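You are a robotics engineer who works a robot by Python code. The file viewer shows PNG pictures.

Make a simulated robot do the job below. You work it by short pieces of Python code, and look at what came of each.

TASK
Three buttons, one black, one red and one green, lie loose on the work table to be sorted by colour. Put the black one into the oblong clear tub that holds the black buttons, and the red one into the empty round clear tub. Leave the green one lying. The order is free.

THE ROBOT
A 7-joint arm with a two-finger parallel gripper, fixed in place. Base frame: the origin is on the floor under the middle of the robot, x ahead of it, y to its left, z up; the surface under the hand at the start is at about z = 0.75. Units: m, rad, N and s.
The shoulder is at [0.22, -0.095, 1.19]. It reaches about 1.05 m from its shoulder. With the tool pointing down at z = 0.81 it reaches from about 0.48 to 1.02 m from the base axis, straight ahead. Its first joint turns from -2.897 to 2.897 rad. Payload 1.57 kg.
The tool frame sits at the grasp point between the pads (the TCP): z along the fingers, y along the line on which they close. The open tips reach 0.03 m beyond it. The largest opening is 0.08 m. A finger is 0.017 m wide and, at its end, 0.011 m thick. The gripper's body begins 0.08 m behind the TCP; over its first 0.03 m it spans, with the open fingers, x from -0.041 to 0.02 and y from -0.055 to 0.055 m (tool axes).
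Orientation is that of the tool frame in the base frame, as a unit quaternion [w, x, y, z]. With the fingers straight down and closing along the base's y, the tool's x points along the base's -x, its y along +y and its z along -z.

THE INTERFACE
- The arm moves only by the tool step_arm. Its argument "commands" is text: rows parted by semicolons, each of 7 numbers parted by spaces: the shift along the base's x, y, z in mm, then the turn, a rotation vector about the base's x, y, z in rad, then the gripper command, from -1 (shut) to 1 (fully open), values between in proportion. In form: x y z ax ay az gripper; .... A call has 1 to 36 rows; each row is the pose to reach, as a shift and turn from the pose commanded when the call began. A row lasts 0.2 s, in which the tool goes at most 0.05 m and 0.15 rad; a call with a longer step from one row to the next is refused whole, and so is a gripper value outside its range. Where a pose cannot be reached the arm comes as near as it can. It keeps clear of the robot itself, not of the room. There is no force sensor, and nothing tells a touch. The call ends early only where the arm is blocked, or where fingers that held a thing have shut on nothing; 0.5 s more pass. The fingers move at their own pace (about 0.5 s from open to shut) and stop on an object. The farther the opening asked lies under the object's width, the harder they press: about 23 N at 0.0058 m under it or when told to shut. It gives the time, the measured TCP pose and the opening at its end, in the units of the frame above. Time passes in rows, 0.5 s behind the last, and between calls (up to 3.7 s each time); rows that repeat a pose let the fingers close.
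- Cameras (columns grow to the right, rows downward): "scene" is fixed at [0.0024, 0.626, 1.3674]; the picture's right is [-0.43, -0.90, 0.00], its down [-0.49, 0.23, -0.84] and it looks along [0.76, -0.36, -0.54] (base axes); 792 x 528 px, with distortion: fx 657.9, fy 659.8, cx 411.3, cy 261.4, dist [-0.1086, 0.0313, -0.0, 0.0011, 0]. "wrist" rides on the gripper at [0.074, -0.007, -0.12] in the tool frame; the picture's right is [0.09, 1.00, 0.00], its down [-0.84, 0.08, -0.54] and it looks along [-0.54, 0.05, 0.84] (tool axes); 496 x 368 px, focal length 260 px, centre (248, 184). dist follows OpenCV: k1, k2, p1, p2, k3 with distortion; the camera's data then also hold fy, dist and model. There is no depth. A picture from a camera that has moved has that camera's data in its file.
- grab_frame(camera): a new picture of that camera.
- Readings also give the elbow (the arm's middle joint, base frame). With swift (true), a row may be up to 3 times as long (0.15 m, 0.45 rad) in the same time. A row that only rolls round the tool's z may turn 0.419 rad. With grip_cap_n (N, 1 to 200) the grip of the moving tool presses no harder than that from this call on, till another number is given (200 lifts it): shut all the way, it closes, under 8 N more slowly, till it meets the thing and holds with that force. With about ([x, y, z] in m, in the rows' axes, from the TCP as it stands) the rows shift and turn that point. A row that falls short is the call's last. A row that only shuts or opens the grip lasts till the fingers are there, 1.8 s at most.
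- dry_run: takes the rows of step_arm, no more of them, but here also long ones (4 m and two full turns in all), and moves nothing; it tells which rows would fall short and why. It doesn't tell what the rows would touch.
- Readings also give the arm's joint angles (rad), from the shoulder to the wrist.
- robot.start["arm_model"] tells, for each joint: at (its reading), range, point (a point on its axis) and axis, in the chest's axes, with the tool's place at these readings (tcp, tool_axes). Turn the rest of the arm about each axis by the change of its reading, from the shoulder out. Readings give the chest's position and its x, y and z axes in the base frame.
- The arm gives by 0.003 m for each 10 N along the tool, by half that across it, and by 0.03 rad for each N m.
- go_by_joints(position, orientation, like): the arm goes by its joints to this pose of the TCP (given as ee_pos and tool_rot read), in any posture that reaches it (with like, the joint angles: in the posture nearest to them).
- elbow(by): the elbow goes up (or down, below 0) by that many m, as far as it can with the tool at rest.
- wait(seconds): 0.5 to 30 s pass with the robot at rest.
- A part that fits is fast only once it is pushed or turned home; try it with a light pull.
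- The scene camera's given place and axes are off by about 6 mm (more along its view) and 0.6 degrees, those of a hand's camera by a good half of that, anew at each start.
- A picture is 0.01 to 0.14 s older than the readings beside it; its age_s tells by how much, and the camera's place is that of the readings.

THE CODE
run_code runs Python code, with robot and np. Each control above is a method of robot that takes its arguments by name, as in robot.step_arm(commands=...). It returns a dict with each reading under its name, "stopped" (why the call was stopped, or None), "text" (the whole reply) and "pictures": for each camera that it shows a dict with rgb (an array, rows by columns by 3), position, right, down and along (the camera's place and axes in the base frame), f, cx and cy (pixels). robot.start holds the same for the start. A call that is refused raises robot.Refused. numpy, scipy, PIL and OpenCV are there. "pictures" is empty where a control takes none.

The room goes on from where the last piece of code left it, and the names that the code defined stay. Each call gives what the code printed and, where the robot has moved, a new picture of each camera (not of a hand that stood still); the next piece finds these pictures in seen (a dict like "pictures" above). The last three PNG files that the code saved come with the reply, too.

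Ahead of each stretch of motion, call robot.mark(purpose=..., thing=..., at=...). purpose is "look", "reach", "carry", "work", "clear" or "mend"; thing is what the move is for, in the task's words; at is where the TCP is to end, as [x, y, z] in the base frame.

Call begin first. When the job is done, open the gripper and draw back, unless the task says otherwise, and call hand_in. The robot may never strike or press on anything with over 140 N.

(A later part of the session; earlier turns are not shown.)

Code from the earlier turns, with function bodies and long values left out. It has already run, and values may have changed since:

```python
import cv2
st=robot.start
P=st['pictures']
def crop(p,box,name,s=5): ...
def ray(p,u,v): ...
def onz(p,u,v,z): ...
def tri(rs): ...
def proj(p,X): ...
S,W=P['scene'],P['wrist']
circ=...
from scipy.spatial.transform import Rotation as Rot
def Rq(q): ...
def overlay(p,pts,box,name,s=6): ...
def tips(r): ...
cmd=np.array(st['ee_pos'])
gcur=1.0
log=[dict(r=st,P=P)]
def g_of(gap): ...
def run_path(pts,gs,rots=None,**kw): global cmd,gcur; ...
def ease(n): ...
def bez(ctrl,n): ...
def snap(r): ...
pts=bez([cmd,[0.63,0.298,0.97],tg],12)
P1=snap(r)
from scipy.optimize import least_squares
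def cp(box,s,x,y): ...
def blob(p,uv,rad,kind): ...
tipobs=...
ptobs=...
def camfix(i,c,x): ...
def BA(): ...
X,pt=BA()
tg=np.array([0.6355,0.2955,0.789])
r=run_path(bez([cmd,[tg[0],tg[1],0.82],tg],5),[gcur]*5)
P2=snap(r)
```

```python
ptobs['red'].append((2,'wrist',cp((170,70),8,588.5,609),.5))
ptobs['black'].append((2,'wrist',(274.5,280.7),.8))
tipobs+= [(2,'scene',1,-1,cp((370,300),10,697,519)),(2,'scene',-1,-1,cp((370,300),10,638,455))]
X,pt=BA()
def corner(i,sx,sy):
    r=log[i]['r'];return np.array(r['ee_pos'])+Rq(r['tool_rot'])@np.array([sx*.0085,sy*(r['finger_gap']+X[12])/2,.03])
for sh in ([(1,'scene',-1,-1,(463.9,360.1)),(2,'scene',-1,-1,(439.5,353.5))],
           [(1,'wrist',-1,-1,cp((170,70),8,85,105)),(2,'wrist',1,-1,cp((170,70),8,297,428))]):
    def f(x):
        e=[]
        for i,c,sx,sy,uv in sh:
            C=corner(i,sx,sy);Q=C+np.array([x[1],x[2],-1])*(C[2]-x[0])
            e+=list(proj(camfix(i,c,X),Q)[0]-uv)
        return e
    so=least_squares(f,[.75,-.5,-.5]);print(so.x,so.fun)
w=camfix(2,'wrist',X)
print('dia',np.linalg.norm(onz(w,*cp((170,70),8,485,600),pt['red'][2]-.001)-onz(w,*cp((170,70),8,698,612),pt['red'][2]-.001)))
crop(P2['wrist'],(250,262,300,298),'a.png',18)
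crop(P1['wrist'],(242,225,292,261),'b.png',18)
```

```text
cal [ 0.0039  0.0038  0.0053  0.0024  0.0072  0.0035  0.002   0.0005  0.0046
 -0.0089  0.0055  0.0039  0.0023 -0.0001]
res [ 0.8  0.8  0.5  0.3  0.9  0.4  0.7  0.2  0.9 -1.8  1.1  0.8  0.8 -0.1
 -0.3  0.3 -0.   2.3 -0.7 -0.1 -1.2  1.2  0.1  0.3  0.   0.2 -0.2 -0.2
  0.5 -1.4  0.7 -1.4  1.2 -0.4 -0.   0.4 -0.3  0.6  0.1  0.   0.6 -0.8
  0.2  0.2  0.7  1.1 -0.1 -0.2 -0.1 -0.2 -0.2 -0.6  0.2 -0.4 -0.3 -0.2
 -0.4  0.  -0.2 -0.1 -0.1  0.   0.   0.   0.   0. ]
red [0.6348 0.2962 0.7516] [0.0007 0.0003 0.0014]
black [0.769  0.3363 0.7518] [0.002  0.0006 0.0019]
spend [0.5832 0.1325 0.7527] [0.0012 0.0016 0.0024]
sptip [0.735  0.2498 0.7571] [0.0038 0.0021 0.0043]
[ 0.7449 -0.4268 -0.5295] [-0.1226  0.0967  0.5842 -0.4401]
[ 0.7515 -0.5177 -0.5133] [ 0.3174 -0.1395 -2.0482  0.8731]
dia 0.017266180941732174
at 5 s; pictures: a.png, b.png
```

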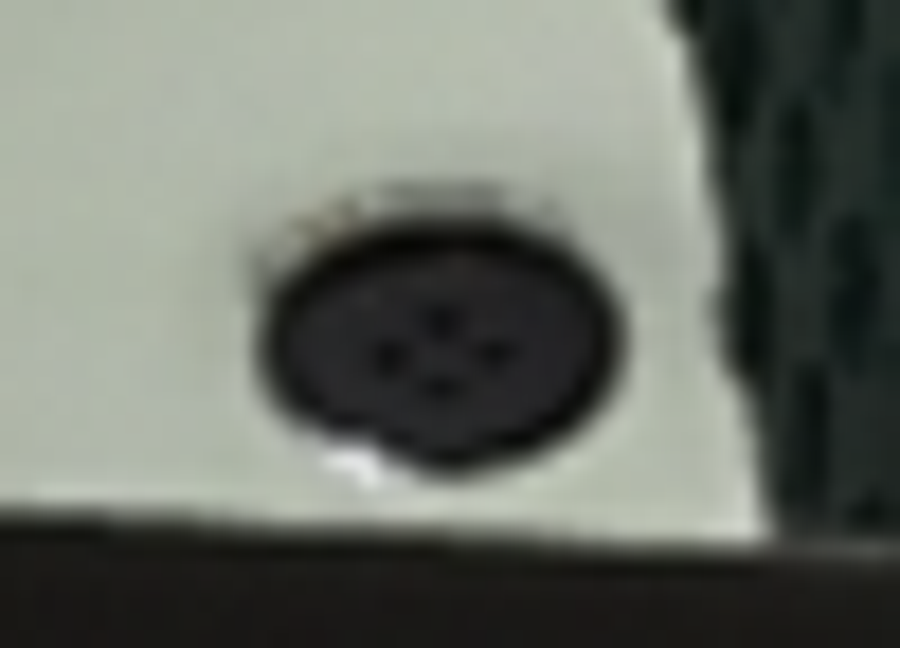

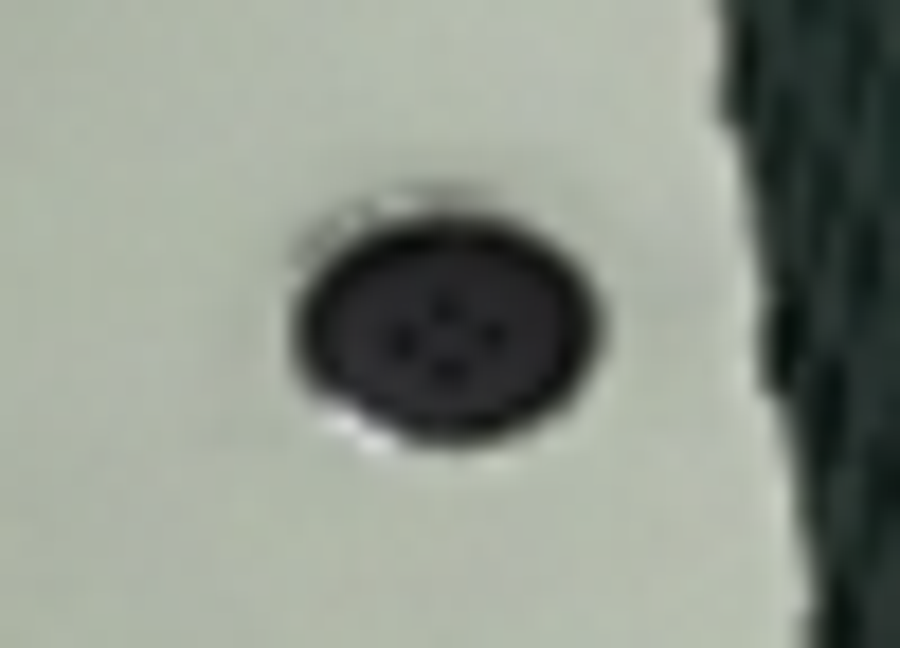

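```python
tg=np.array([0.6353,0.2963,0.7796])
r=run_path(bez([cmd,tg],3),[g_of(0.033),g_of(0.030),g_of(0.027)])
P3=snap(r)
overlay(camfix(3,'wrist',X),tips(r)+[pt['red']],(190,100,300,190),'a.png',10)
overlay(camfix(3,'scene',X),tips(r)+[pt['red']],(385,320,465,385),'b.png',14)
```

```text
time_s: 5.8
ee_pos: [0.6328, 0.2961, 0.7795]
tool_rot: [0.0, 0.001, 1.0, -0.001]
finger_gap: 0.0271
joint angles: [-0.757, 1.086, 0.002, 1.719, -0.105, 0.389, 0.668]
elbow: [0.5128, 0.1798, 1.3582]
joints allow a turn about the tool's z of: [3.491, -4.363]
chest position: [0.2215, 0.0001, 1.1887]
chest axes: [[1.0, 0.0, -0.0009], [0.0, 1.0, -0.0004], [0.0009, 0.0004, 1.0]] 
stopped None cmd [0.6353 0.2963 0.7796]
at 6 s; pictures: scene, wrist, a.png, b.png
```

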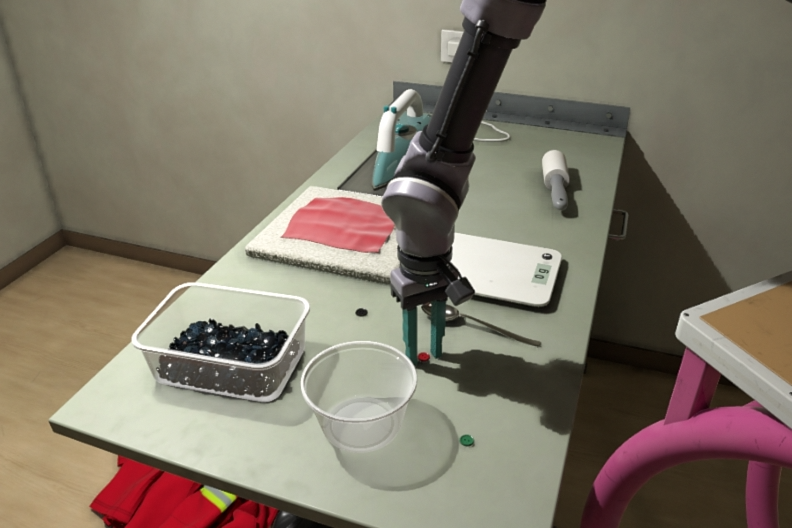

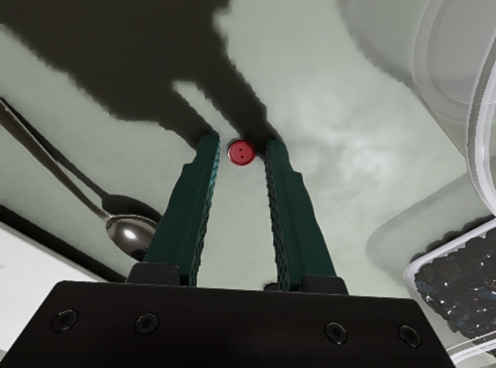

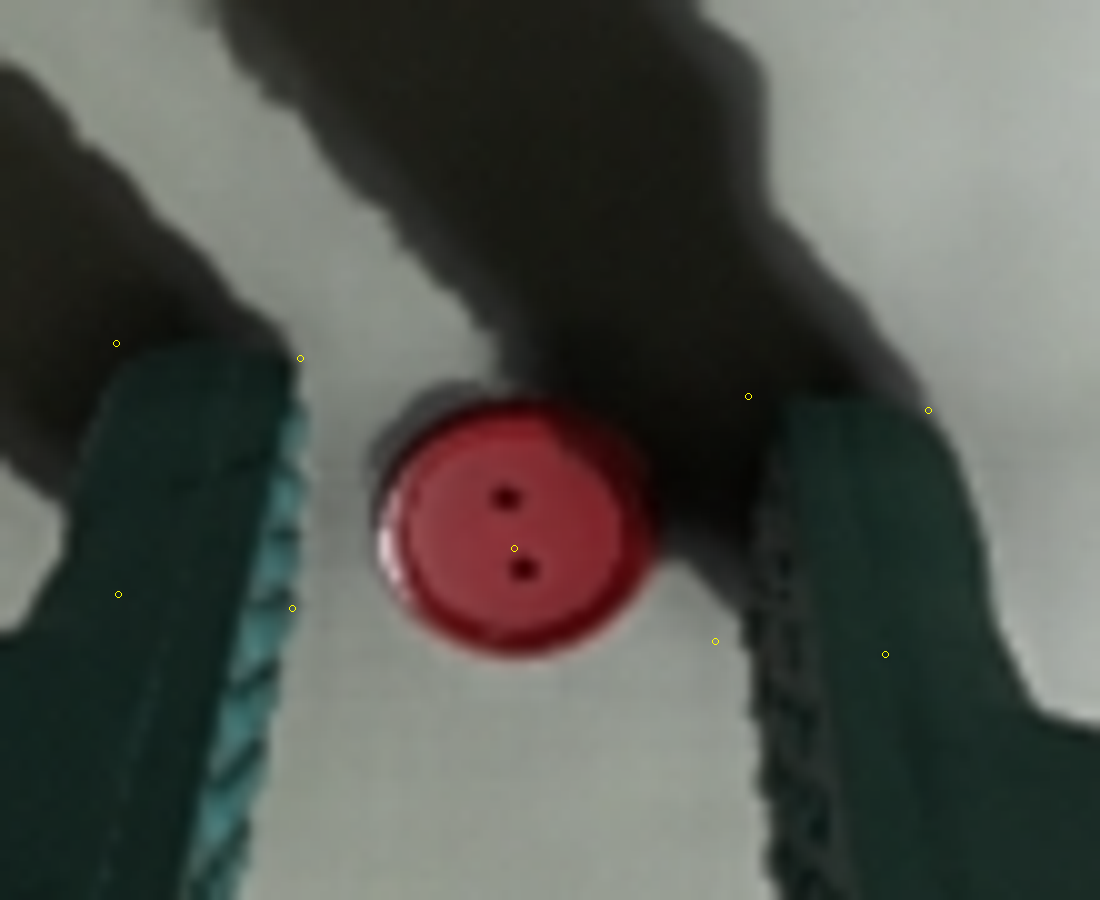

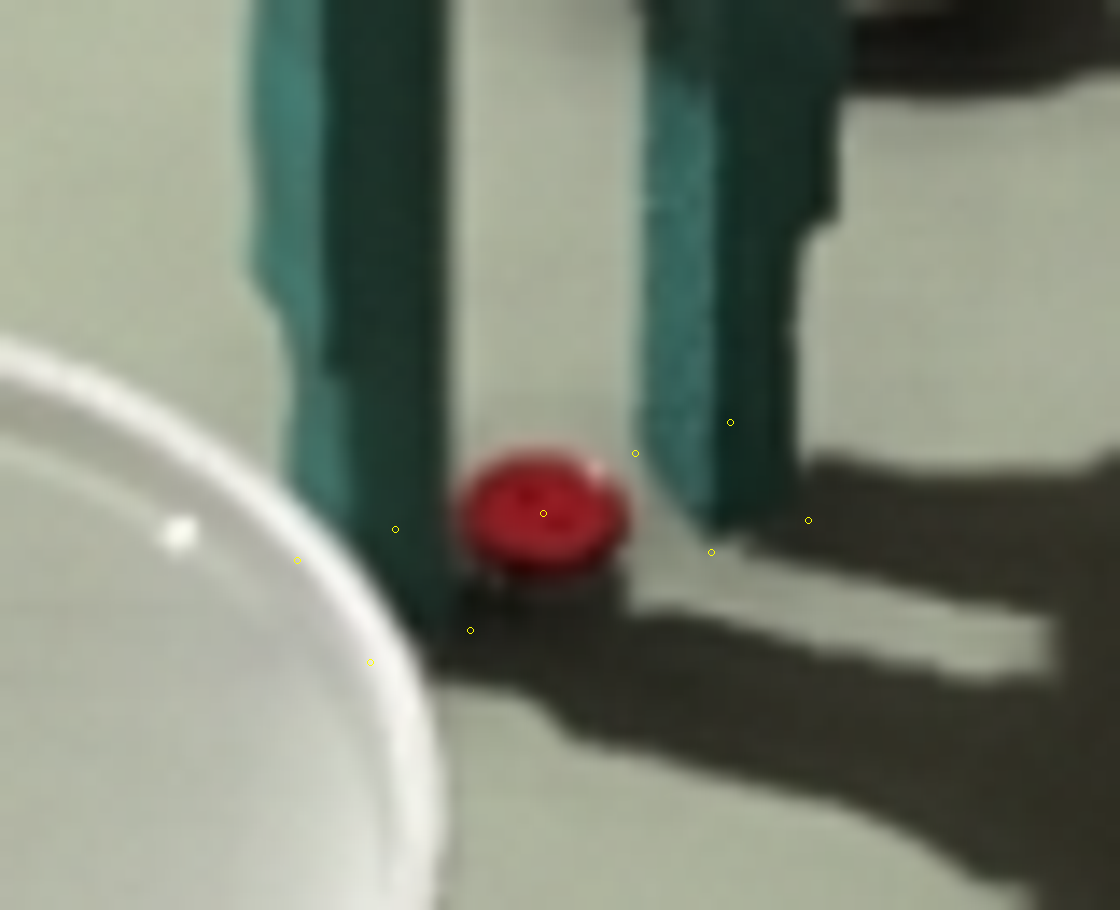

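```python
r=run_path([cmd],[-1],grip_cap_n=12)
P4=snap(r)
crop(P4['wrist'],(190,100,300,190),'a.png',10)
crop(P4['scene'],(385,320,465,385),'b.png',14)
# tubs with the refined cameras
s=camfix(0,'scene',X);w=camfix(0,'wrist',X);w1=camfix(1,'wrist',X)
for z in (0.81,0.82,0.825,0.83,0.84):
    a=np.array([onz(s,*cp((280,280),5,u,v),z) for u,v in [(106,510),(685,490),(410,305),(380,714)]])
    b=np.array([onz(w,*cp((0,0),3,u,v),z) for u,v in [(1174,250),(1270,350),(1400,17),(1260,80),(1420,275)]])
    print(z,circ(a),circ(b))
print('bottom',onz(s,*cp((280,280),5,410,722),.751))
for z in (0.81,0.82):
    print(np.array([onz(s,110+u/5,260+v/5,z) for u,v in [(118,420),(370,120),(980,205),(800,530)]]))
    print(np.array([onz(w,u/3,v/3,z) for u,v in [(1322,697),(1188,540),(1440,373)]]))
```

```text
time_s: 7.0
ee_pos: [0.6326, 0.2956, 0.7796]
tool_rot: [-0.001, 0.002, 1.0, 0.0]
finger_gap: 0.0168
joint angles: [-0.756, 1.086, 0.003, 1.719, -0.105, 0.393, 0.665]
elbow: [0.5121, 0.1824, 1.3543]
joints allow a turn about the tool's z of: [3.491, -4.363]
chest position: [0.2215, 0.0002, 1.1887]
chest axes: [[1.0, 0.0, -0.0009], [0.0, 1.0, -0.0005], [0.0009, 0.0005, 1.0]] 
stopped None cmd [0.6353 0.2963 0.7796]
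0.81 (array([0.5716, 0.4173]), np.float64(0.07189813629551013)) (array([0.5572, 0.4327]), np.float64(0.07061244606555885))
0.82 (array([0.5612, 0.421 ]), np.float64(0.07059398388318526)) (array([0.5562, 0.4256]), np.float64(0.068843325186782))
0.825 (array([0.5561, 0.4229]), np.float64(0.069941907677021)) (array([0.5558, 0.422 ]), np.float64(0.06795876474739816))
0.83 (array([0.5509, 0.4247]), np.float64(0.06928983147085994)) (array([0.5553, 0.4185]), np.float64(0.06707420430800842))
0.84 (array([0.5406, 0.4284]), np.float64(0.06798567905853208)) (array([0.5544, 0.4114]), np.float64(0.06530508342923283))
bottom [0.5534 0.4238 0.751 ]
[[0.7601 0.6644 0.81  ]
 [0.8749 0.5781 0.81  ]
 [0.7541 0.4249 0.81  ]
 [0.6405 0.5099 0.81  ]]
[[0.8658 0.591  0.81  ]
 [0.748  0.4445 0.81  ]
 [0.6337 0.5365 0.81  ]]
[[0.7464 0.6637 0.82  ]
 [0.8591 0.5788 0.82  ]
 [0.7404 0.4284 0.82  ]
 [0.6289 0.5119 0.82  ]]
[[0.8571 0.58   0.82  ]
 [0.7423 0.4371 0.82  ]
 [0.6308 0.5268 0.82  ]]
at 7 s; pictures: scene, wrist, a.png, b.png
```

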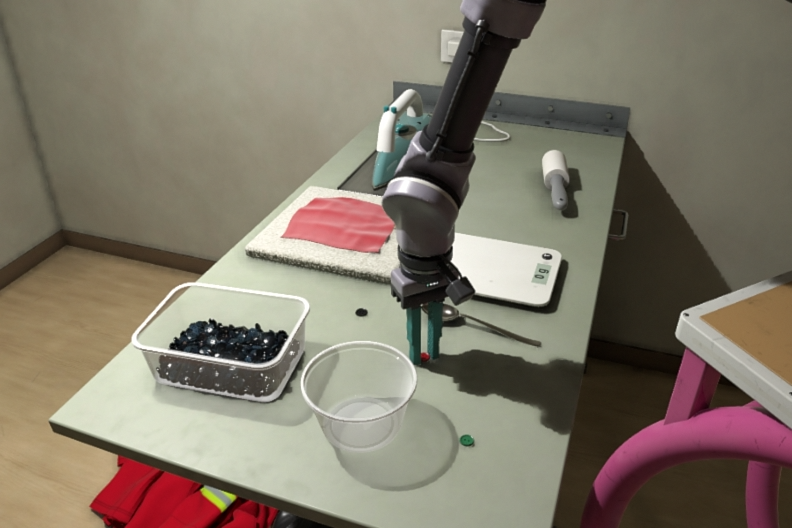

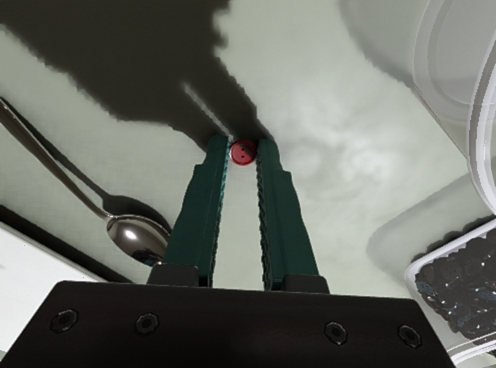

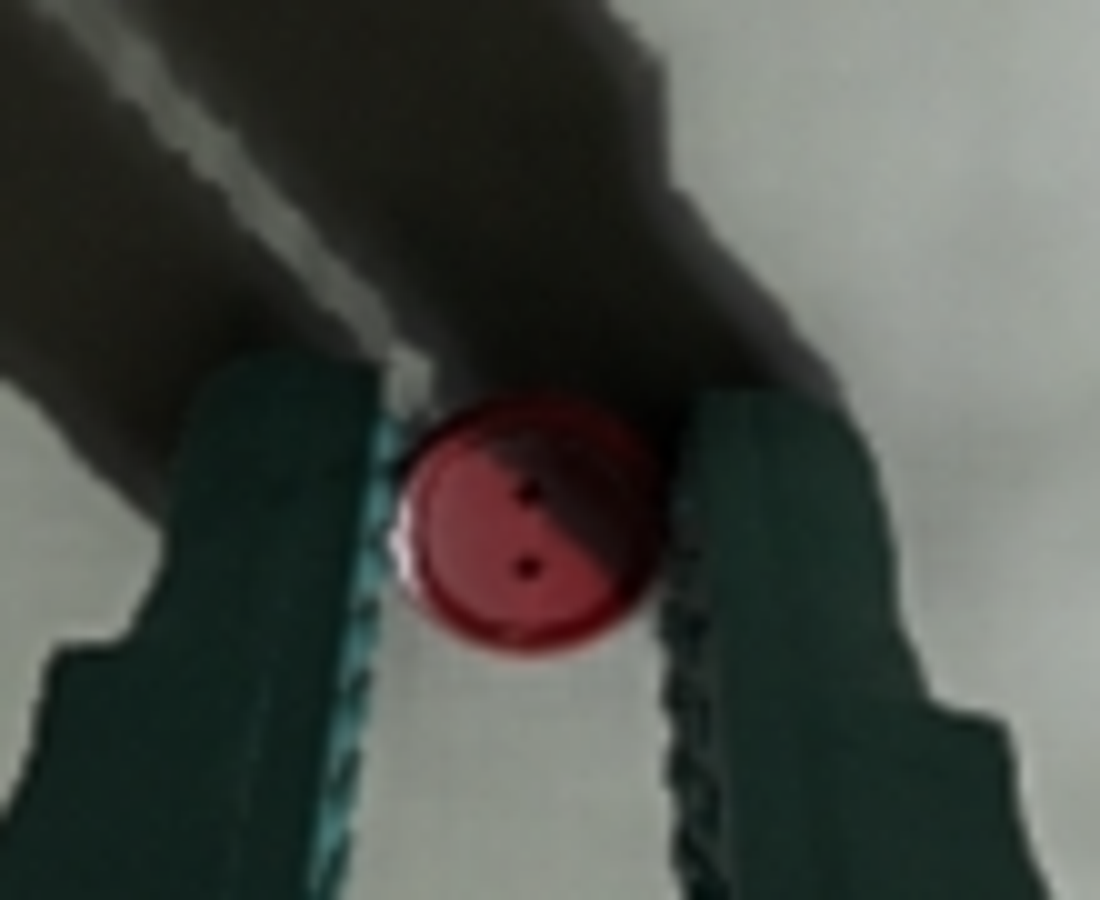

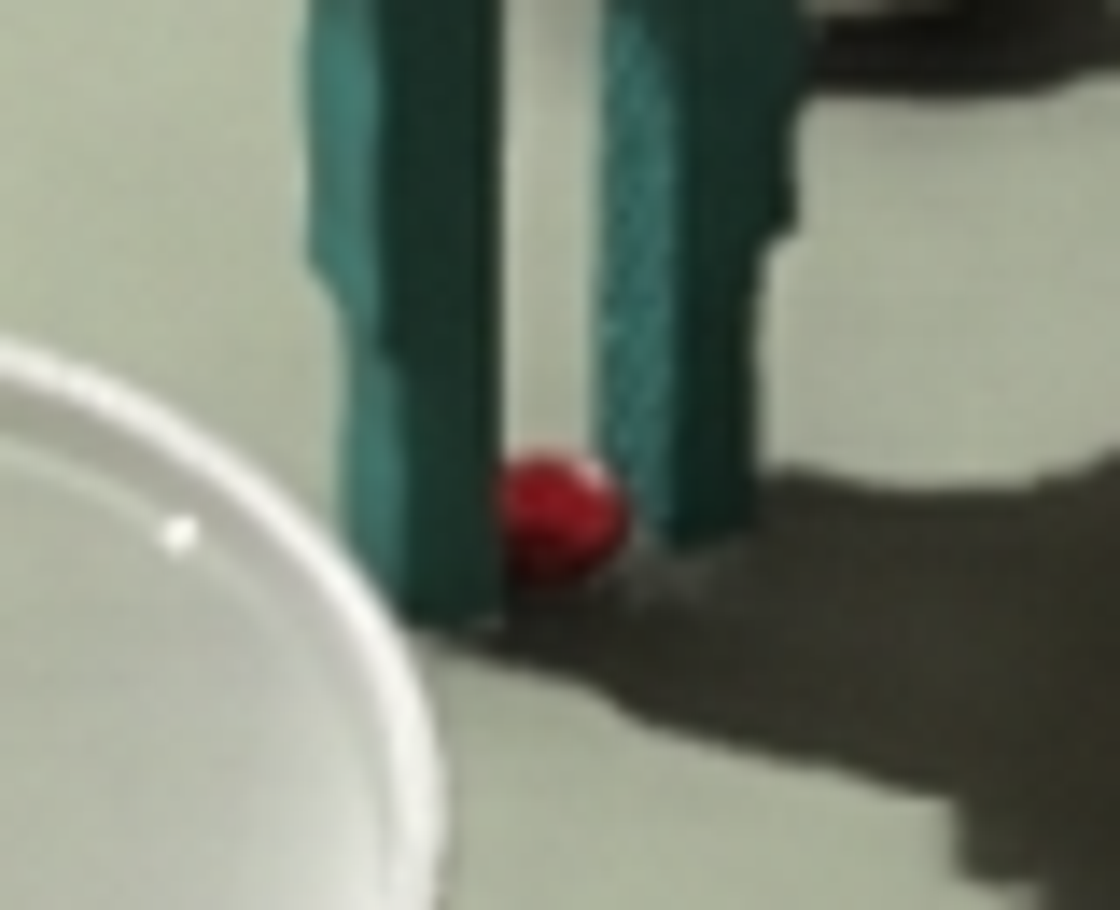

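```python
def poly(ws,n,rad=0.04):
    ws=[np.array(w,float) for w in ws];out=[ws[0]]
    for a,b,c in zip(ws,ws[1:],ws[2:]):
        r1=min(rad,np.linalg.norm(a-b)/2);r2=min(rad,np.linalg.norm(c-b)/2)
        p=b+(a-b)/np.linalg.norm(a-b)*r1;q=b+(c-b)/np.linalg.norm(c-b)*r2
        for t in np.linspace(0,1,30): out.append((1-t)**2*p+2*t*(1-t)*b+t*t*q)
    out.append(ws[-1]);out=np.array(out)
    L=np.r_[0,np.cumsum(np.linalg.norm(np.diff(out,axis=0),axis=1))]
    return np.array([np.interp(ease(n)*L[-1],L,out[:,k]) for k in range(3)]).T
tub=np.array([0.5555,0.423])
robot.mark(purpose="carry",thing="red button",at=[tub[0],tub[1],0.791])
pts=poly([cmd,[cmd[0],cmd[1],0.89],[*tub,0.89],[*tub,0.791]],18,0.055)
print(pts)
r=run_path(pts,[-1]*len(pts))
P5=snap(r)
crop(P5['wrist'],(150,60,340,230),'a.png',6)
crop(P5['scene'],(290,330,430,460),'b.png',8)
```

```text
[[0.6353 0.2963 0.7824]
 [0.6353 0.2963 0.7905]
 [0.6353 0.2963 0.8032]
 [0.6353 0.2963 0.8198]
 [0.6352 0.2964 0.8397]
 [0.6329 0.3    0.8617]
 [0.6251 0.3125 0.8808]
 [0.6122 0.3329 0.8893]
 [0.5981 0.3553 0.89  ]
 [0.5841 0.3777 0.89  ]
 [0.5705 0.3991 0.886 ]
 [0.5601 0.4157 0.8719]
 [0.5559 0.4224 0.8511]
 [0.5555 0.423  0.8312]
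 [0.5555 0.423  0.8146]
 [0.5555 0.423  0.8019]
 [0.5555 0.423  0.7938]
 [0.5555 0.423  0.791 ]]
time_s: 10.9
ee_pos: [0.5541, 0.4227, 0.7924]
tool_rot: [0.0, 0.001, 1.0, 0.002]
finger_gap: 0.0168
joint angles: [-1.016, 1.114, -0.024, 1.571, -0.082, 0.527, 0.824]
elbow: [0.4366, 0.2495, 1.3454]
joints allow a turn about the tool's z of: [3.142, -4.538]
chest position: [0.2215, 0.0005, 1.1887]
chest axes: [[1.0, 0.0, -0.0009], [0.0, 1.0, -0.0008], [0.0009, 0.0008, 1.0]] 
stopped None cmd [0.5555 0.423  0.791 ]
at 11 s; pictures: scene, wrist, a.png, b.png
```

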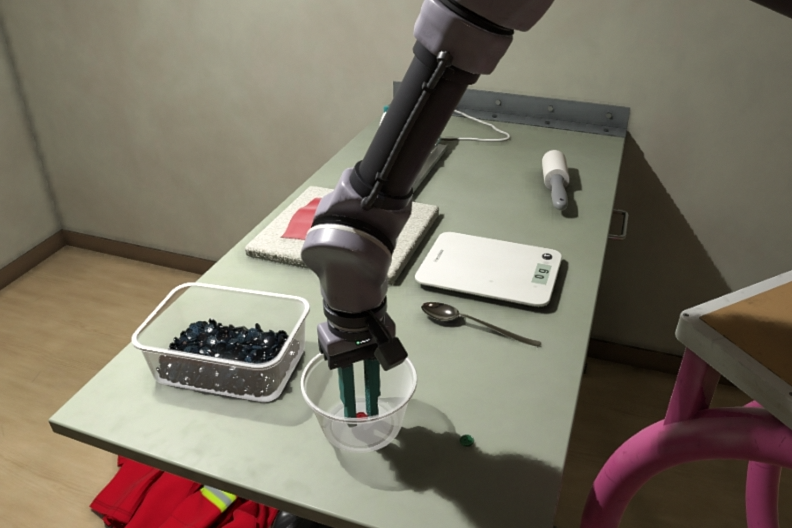

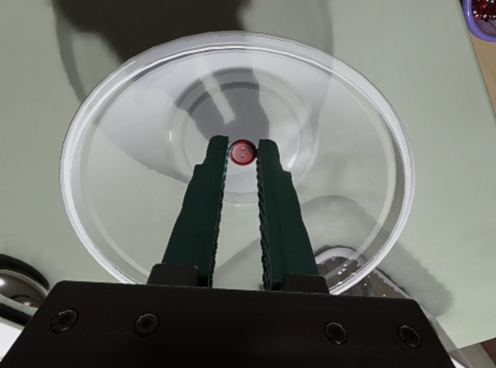

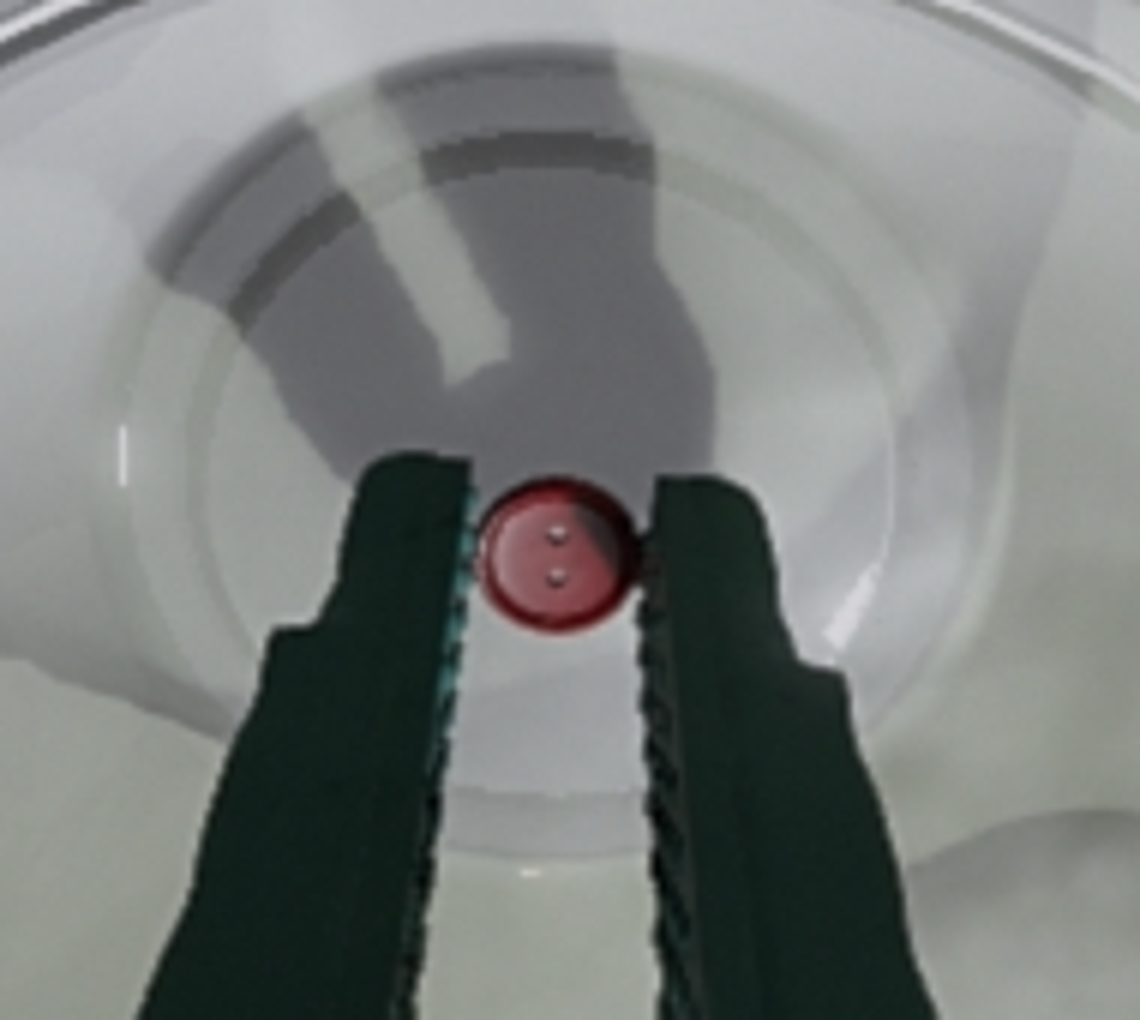

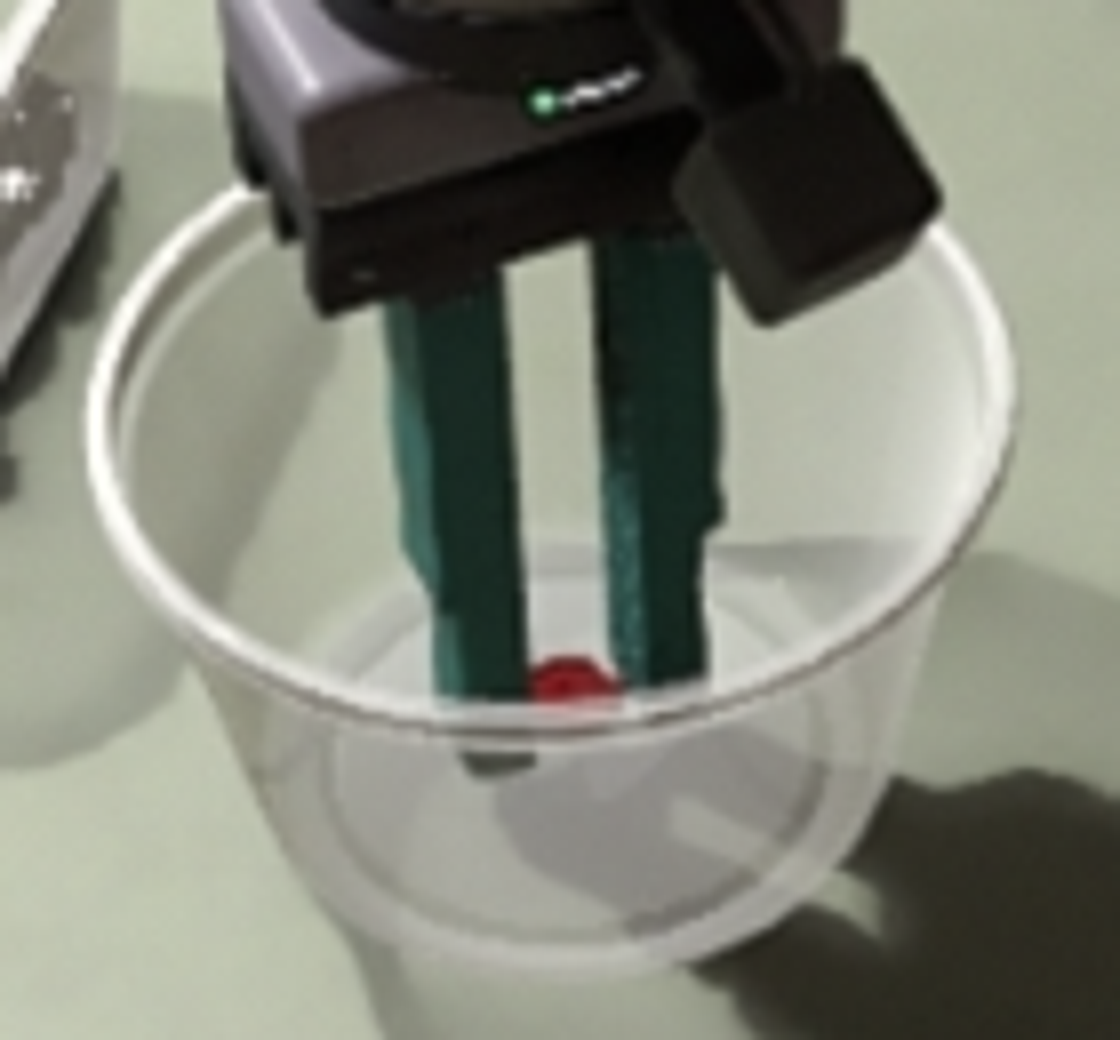

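```python
robot.mark(purpose="clear",thing="red button",at=[tub[0],tub[1],0.791])
r=run_path([cmd],[g_of(0.036)])
blk=np.array([0.7700,0.3365])
robot.mark(purpose="reach",thing="black button",at=[blk[0],blk[1],0.7795])
pts=poly([cmd,[*tub,0.89],[*blk,0.89],[*blk,0.792]],18,0.055)
r=run_path(pts,[gcur]*len(pts))
P6=snap(r)
overlay(camfix(6,'wrist',X),tips(r)+[pt['black']],(170,70,330,200),'a.png',8)
overlay(camfix(6,'scene',X),tips(r)+[pt['black']],(310,255,430,355),'b.png',10)
```

```text
time_s: 11.7
ee_pos: [0.5545, 0.4225, 0.7925]
tool_rot: [-0.001, 0.001, 1.0, 0.001]
finger_gap: 0.0359
joint angles: [-1.014, 1.114, -0.023, 1.569, -0.082, 0.529, 0.824]
elbow: [0.438, 0.2496, 1.3475]
joints allow a turn about the tool's z of: [3.142, -4.538]
chest position: [0.2215, 0.0005, 1.1887]
chest axes: [[1.0, 0.0, -0.0009], [0.0, 1.0, -0.0007], [0.0009, 0.0007, 1.0]] 
stopped None cmd [0.5555 0.423  0.791 ]
time_s: 15.7
ee_pos: [0.7699, 0.3358, 0.7921]
tool_rot: [-0.001, 0.001, 1.0, 0.002]
finger_gap: 0.0359
joint angles: [-0.663, 1.237, 0.002, 1.229, -0.202, 0.784, 0.461]
elbow: [0.5532, 0.1626, 1.2914]
joints allow a turn about the tool's z of: [3.316, -3.84]
chest position: [0.2217, 0.0002, 1.1887]
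chest axes: [[1.0, 0.0, -0.0011], [0.0, 1.0, -0.0005], [0.0011, 0.0005, 1.0]] 
stopped None cmd [0.77   0.3365 0.792 ]
at 16 s; pictures: scene, wrist, a.png, b.png
```

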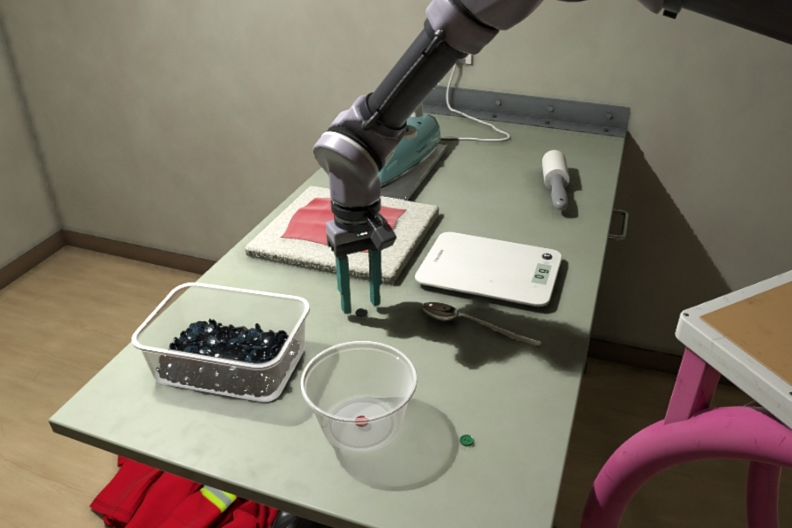

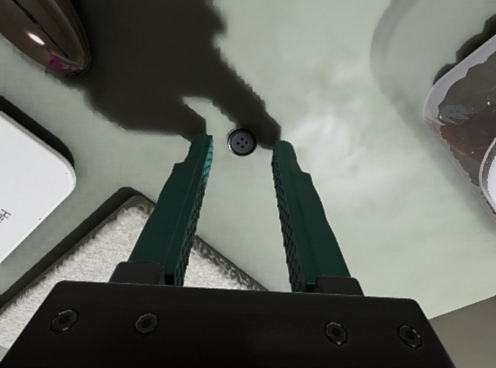

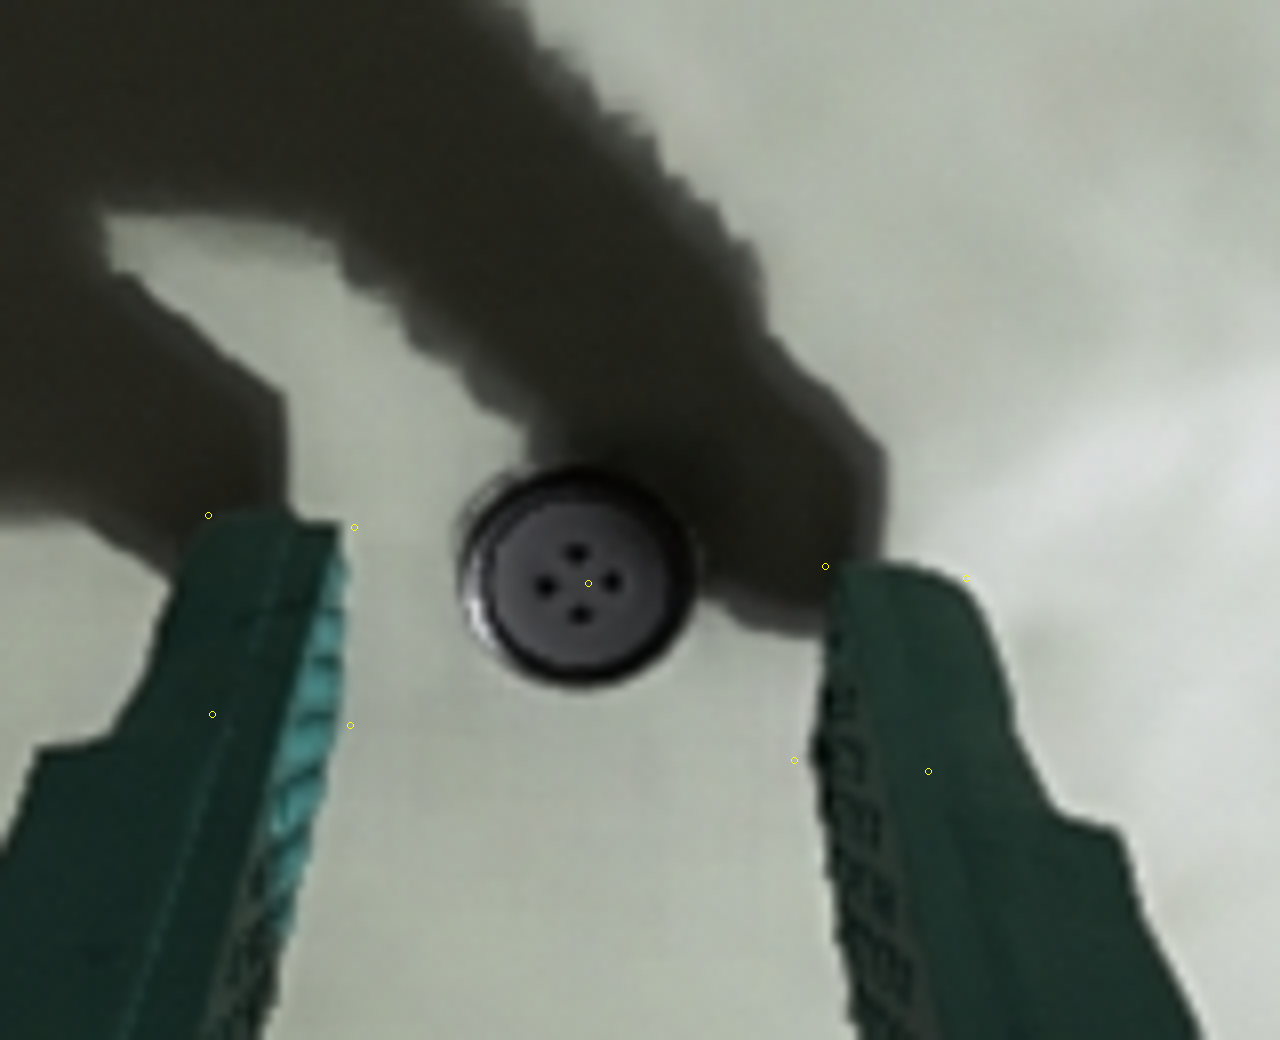

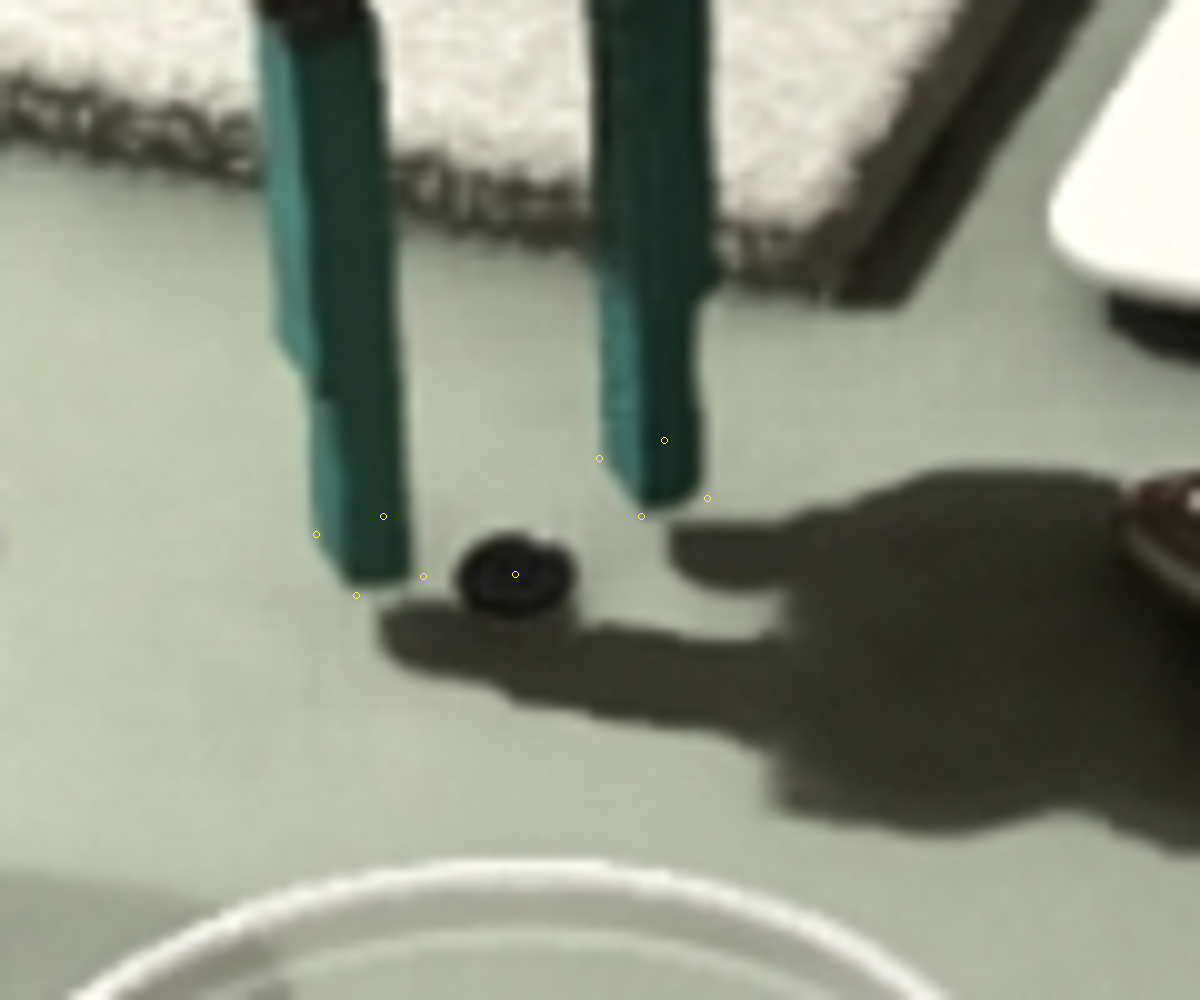

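```python
tg=np.array([0.7697,0.3363,0.7792])
pts=list(bez([cmd,tg],3))
r=run_path(pts,[g_of(0.034),g_of(0.031),g_of(0.029)])
if abs(r['ee_pos'][2]-0.7793)<0.0013:
    r=run_path([cmd],[-1],grip_cap_n=12)
P7=snap(r)
crop(P7['wrist'],(190,100,300,190),'a.png',10)
crop(P7['scene'],(322,275,402,340),'b.png',14)
```

```text
time_s: 16.6
ee_pos: [0.77, 0.3366, 0.78]
tool_rot: [-0.002, 0.001, 1.0, 0.001]
finger_gap: 0.0293
joint angles: [-0.665, 1.262, 0.002, 1.208, -0.201, 0.782, 0.461]
elbow: [0.5567, 0.1663, 1.2862]
joints allow a turn about the tool's z of: [3.316, -3.84]
chest position: [0.2217, 0.0002, 1.1887]
chest axes: [[1.0, 0.0, -0.0011], [0.0, 1.0, -0.0005], [0.0011, 0.0005, 1.0]] 
stopped None cmd [0.7697 0.3363 0.7792]
time_s: 17.8
ee_pos: [0.769, 0.3361, 0.78]
tool_rot: [-0.003, 0.001, 1.0, 0.0]
finger_gap: 0.0188
joint angles: [-0.663, 1.262, 0.002, 1.21, -0.201, 0.784, 0.461]
elbow: [0.5567, 0.1663, 1.2862]
joints allow a turn about the tool's z of: [3.316, -3.84]
chest position: [0.2216, 0.0001, 1.1887]
chest axes: [[1.0, 0.0, -0.001], [0.0, 1.0, -0.0004], [0.001, 0.0004, 1.0]] 
stopped None cmd [0.7697 0.3363 0.7792]
at 18 s; pictures: scene, wrist, a.png, b.png
```

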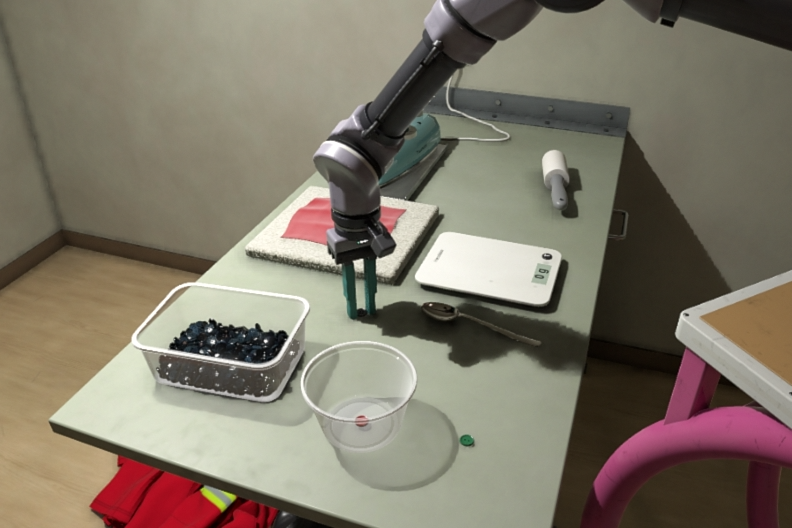

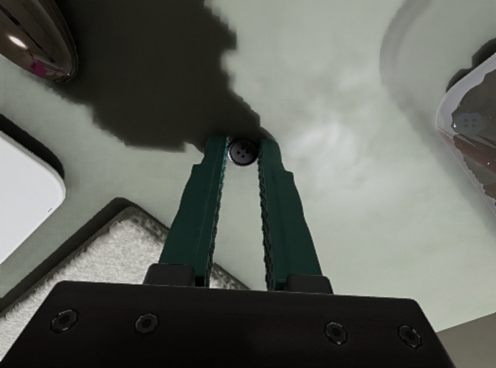

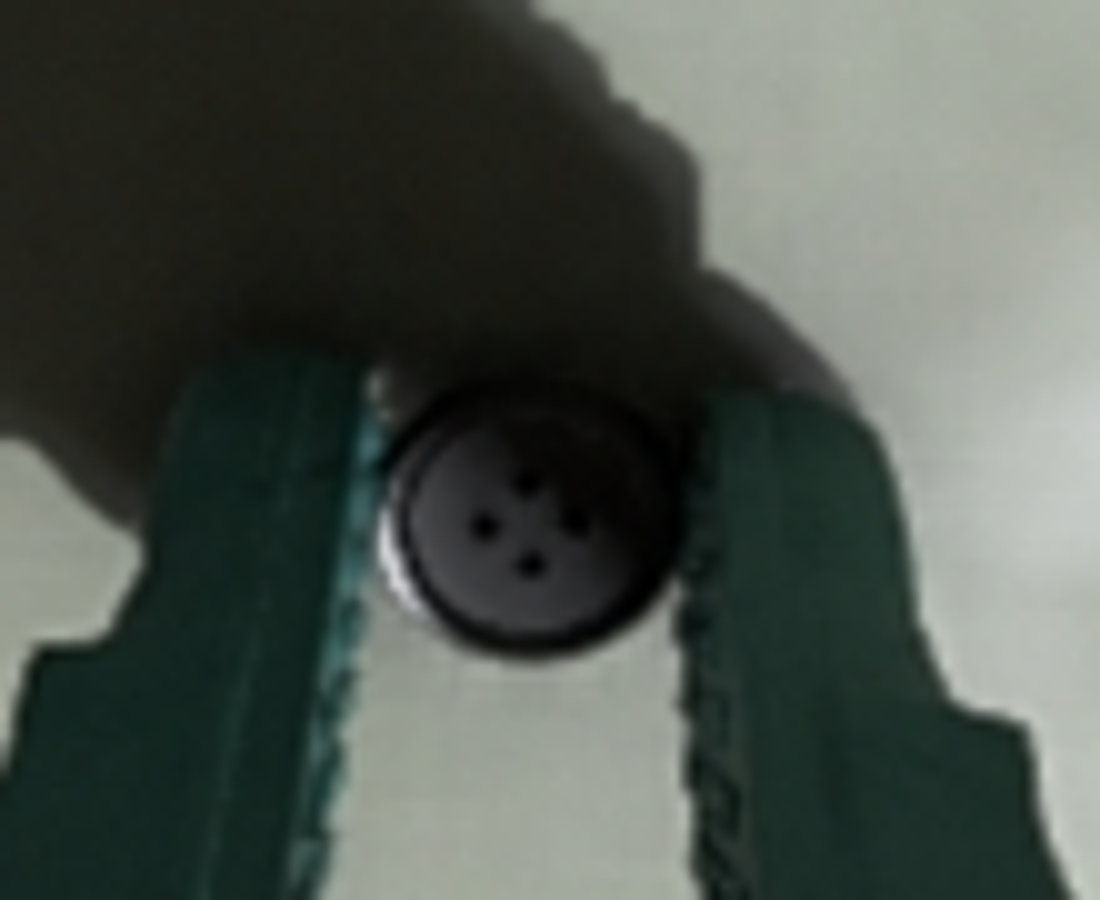

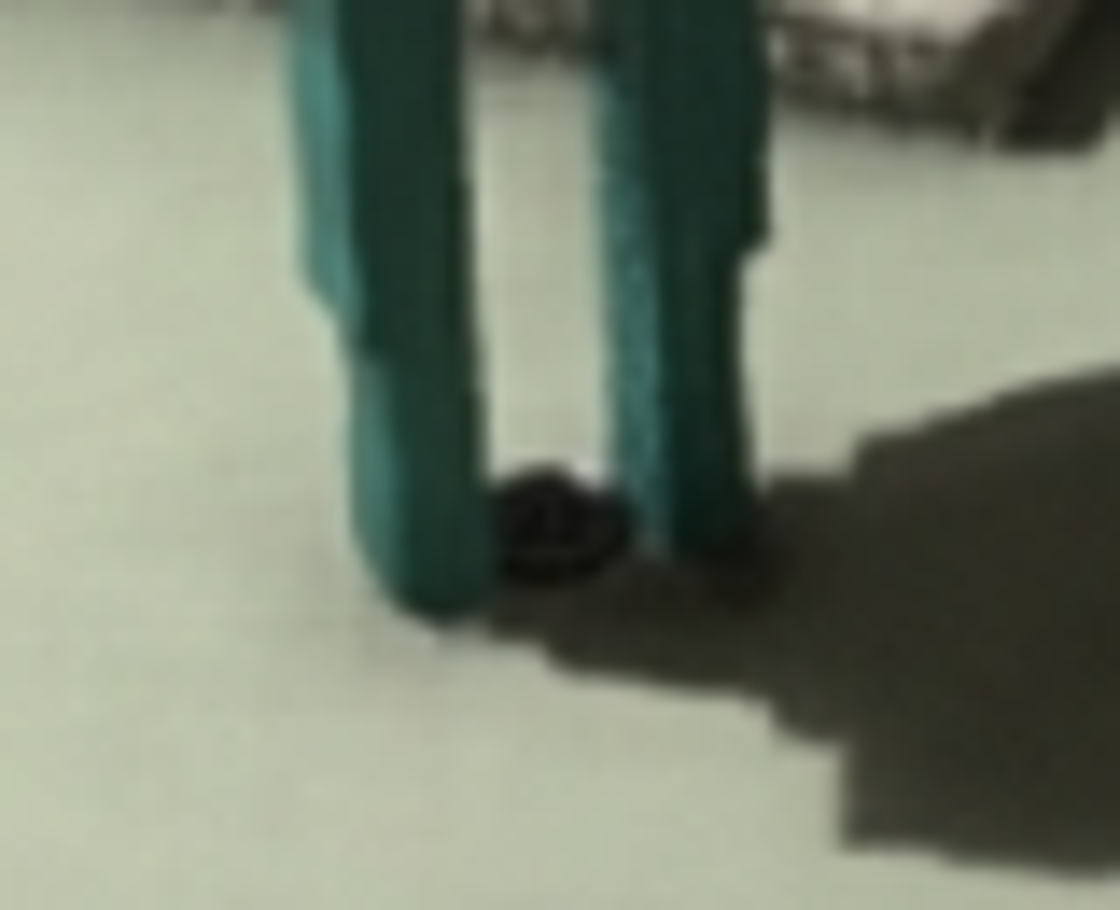

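```python
s=camfix(0,'scene',X);w=camfix(0,'wrist',X)
print(tri([ray(s,*cp((110,260),5,430,315)),ray(w,*cp((0,0),3,1290,620))]))
print(tri([ray(s,*cp((110,260),5,940,405)),ray(w,*cp((0,0),3,1168,475))]))
print('rim',tri([ray(s,*cp((110,260),5,375,122)),ray(w,*cp((0,0),3,1322,697))]))
ob=np.array([0.725,0.523])
pts=poly([cmd,[cmd[0],cmd[1],0.888],[*ob,0.888],[*ob,0.824]],17,0.05)
print(pts)
print(robot.dry_run(commands="; ".join("%.1f %.1f %.1f 0 0 0 -1"%tuple((p-cmd)*1000) for p in pts))['text'])
overlay(s,[[*ob,z] for z in (0.75,0.77,0.79,0.822)],(110,260,330,420),'a.png',5)
overlay(w,[[*ob,z] for z in (0.75,0.77,0.79,0.822)],(376,110,496,240),'b.png',8)
```

```text
(array([0.8313, 0.5761, 0.767 ]), [0.0003, 0.0003])
(array([0.73  , 0.4482, 0.7612]), [0.0025, 0.0025])
rim (array([0.8559, 0.578 , 0.8211]), [0.0008, 0.0008])
[[0.7697 0.3363 0.7825]
 [0.7697 0.3363 0.7919]
 [0.7697 0.3363 0.8065]
 [0.7697 0.3363 0.8256]
 [0.7696 0.3369 0.8483]
 [0.7675 0.3454 0.8719]
 [0.7622 0.3678 0.8861]
 [0.7555 0.3956 0.888 ]
 [0.7487 0.424  0.888 ]
 [0.742  0.452  0.888 ]
 [0.7356 0.4788 0.8879]
 [0.7297 0.5032 0.8838]
 [0.7257 0.52   0.8699]
 [0.725  0.523  0.8513]
 [0.725  0.523  0.8367]
 [0.725  0.523  0.8273]
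 [0.725  0.523  0.824 ]]
every row is in reach
at 18 s; pictures: scene, wrist, a.png, b.png
```

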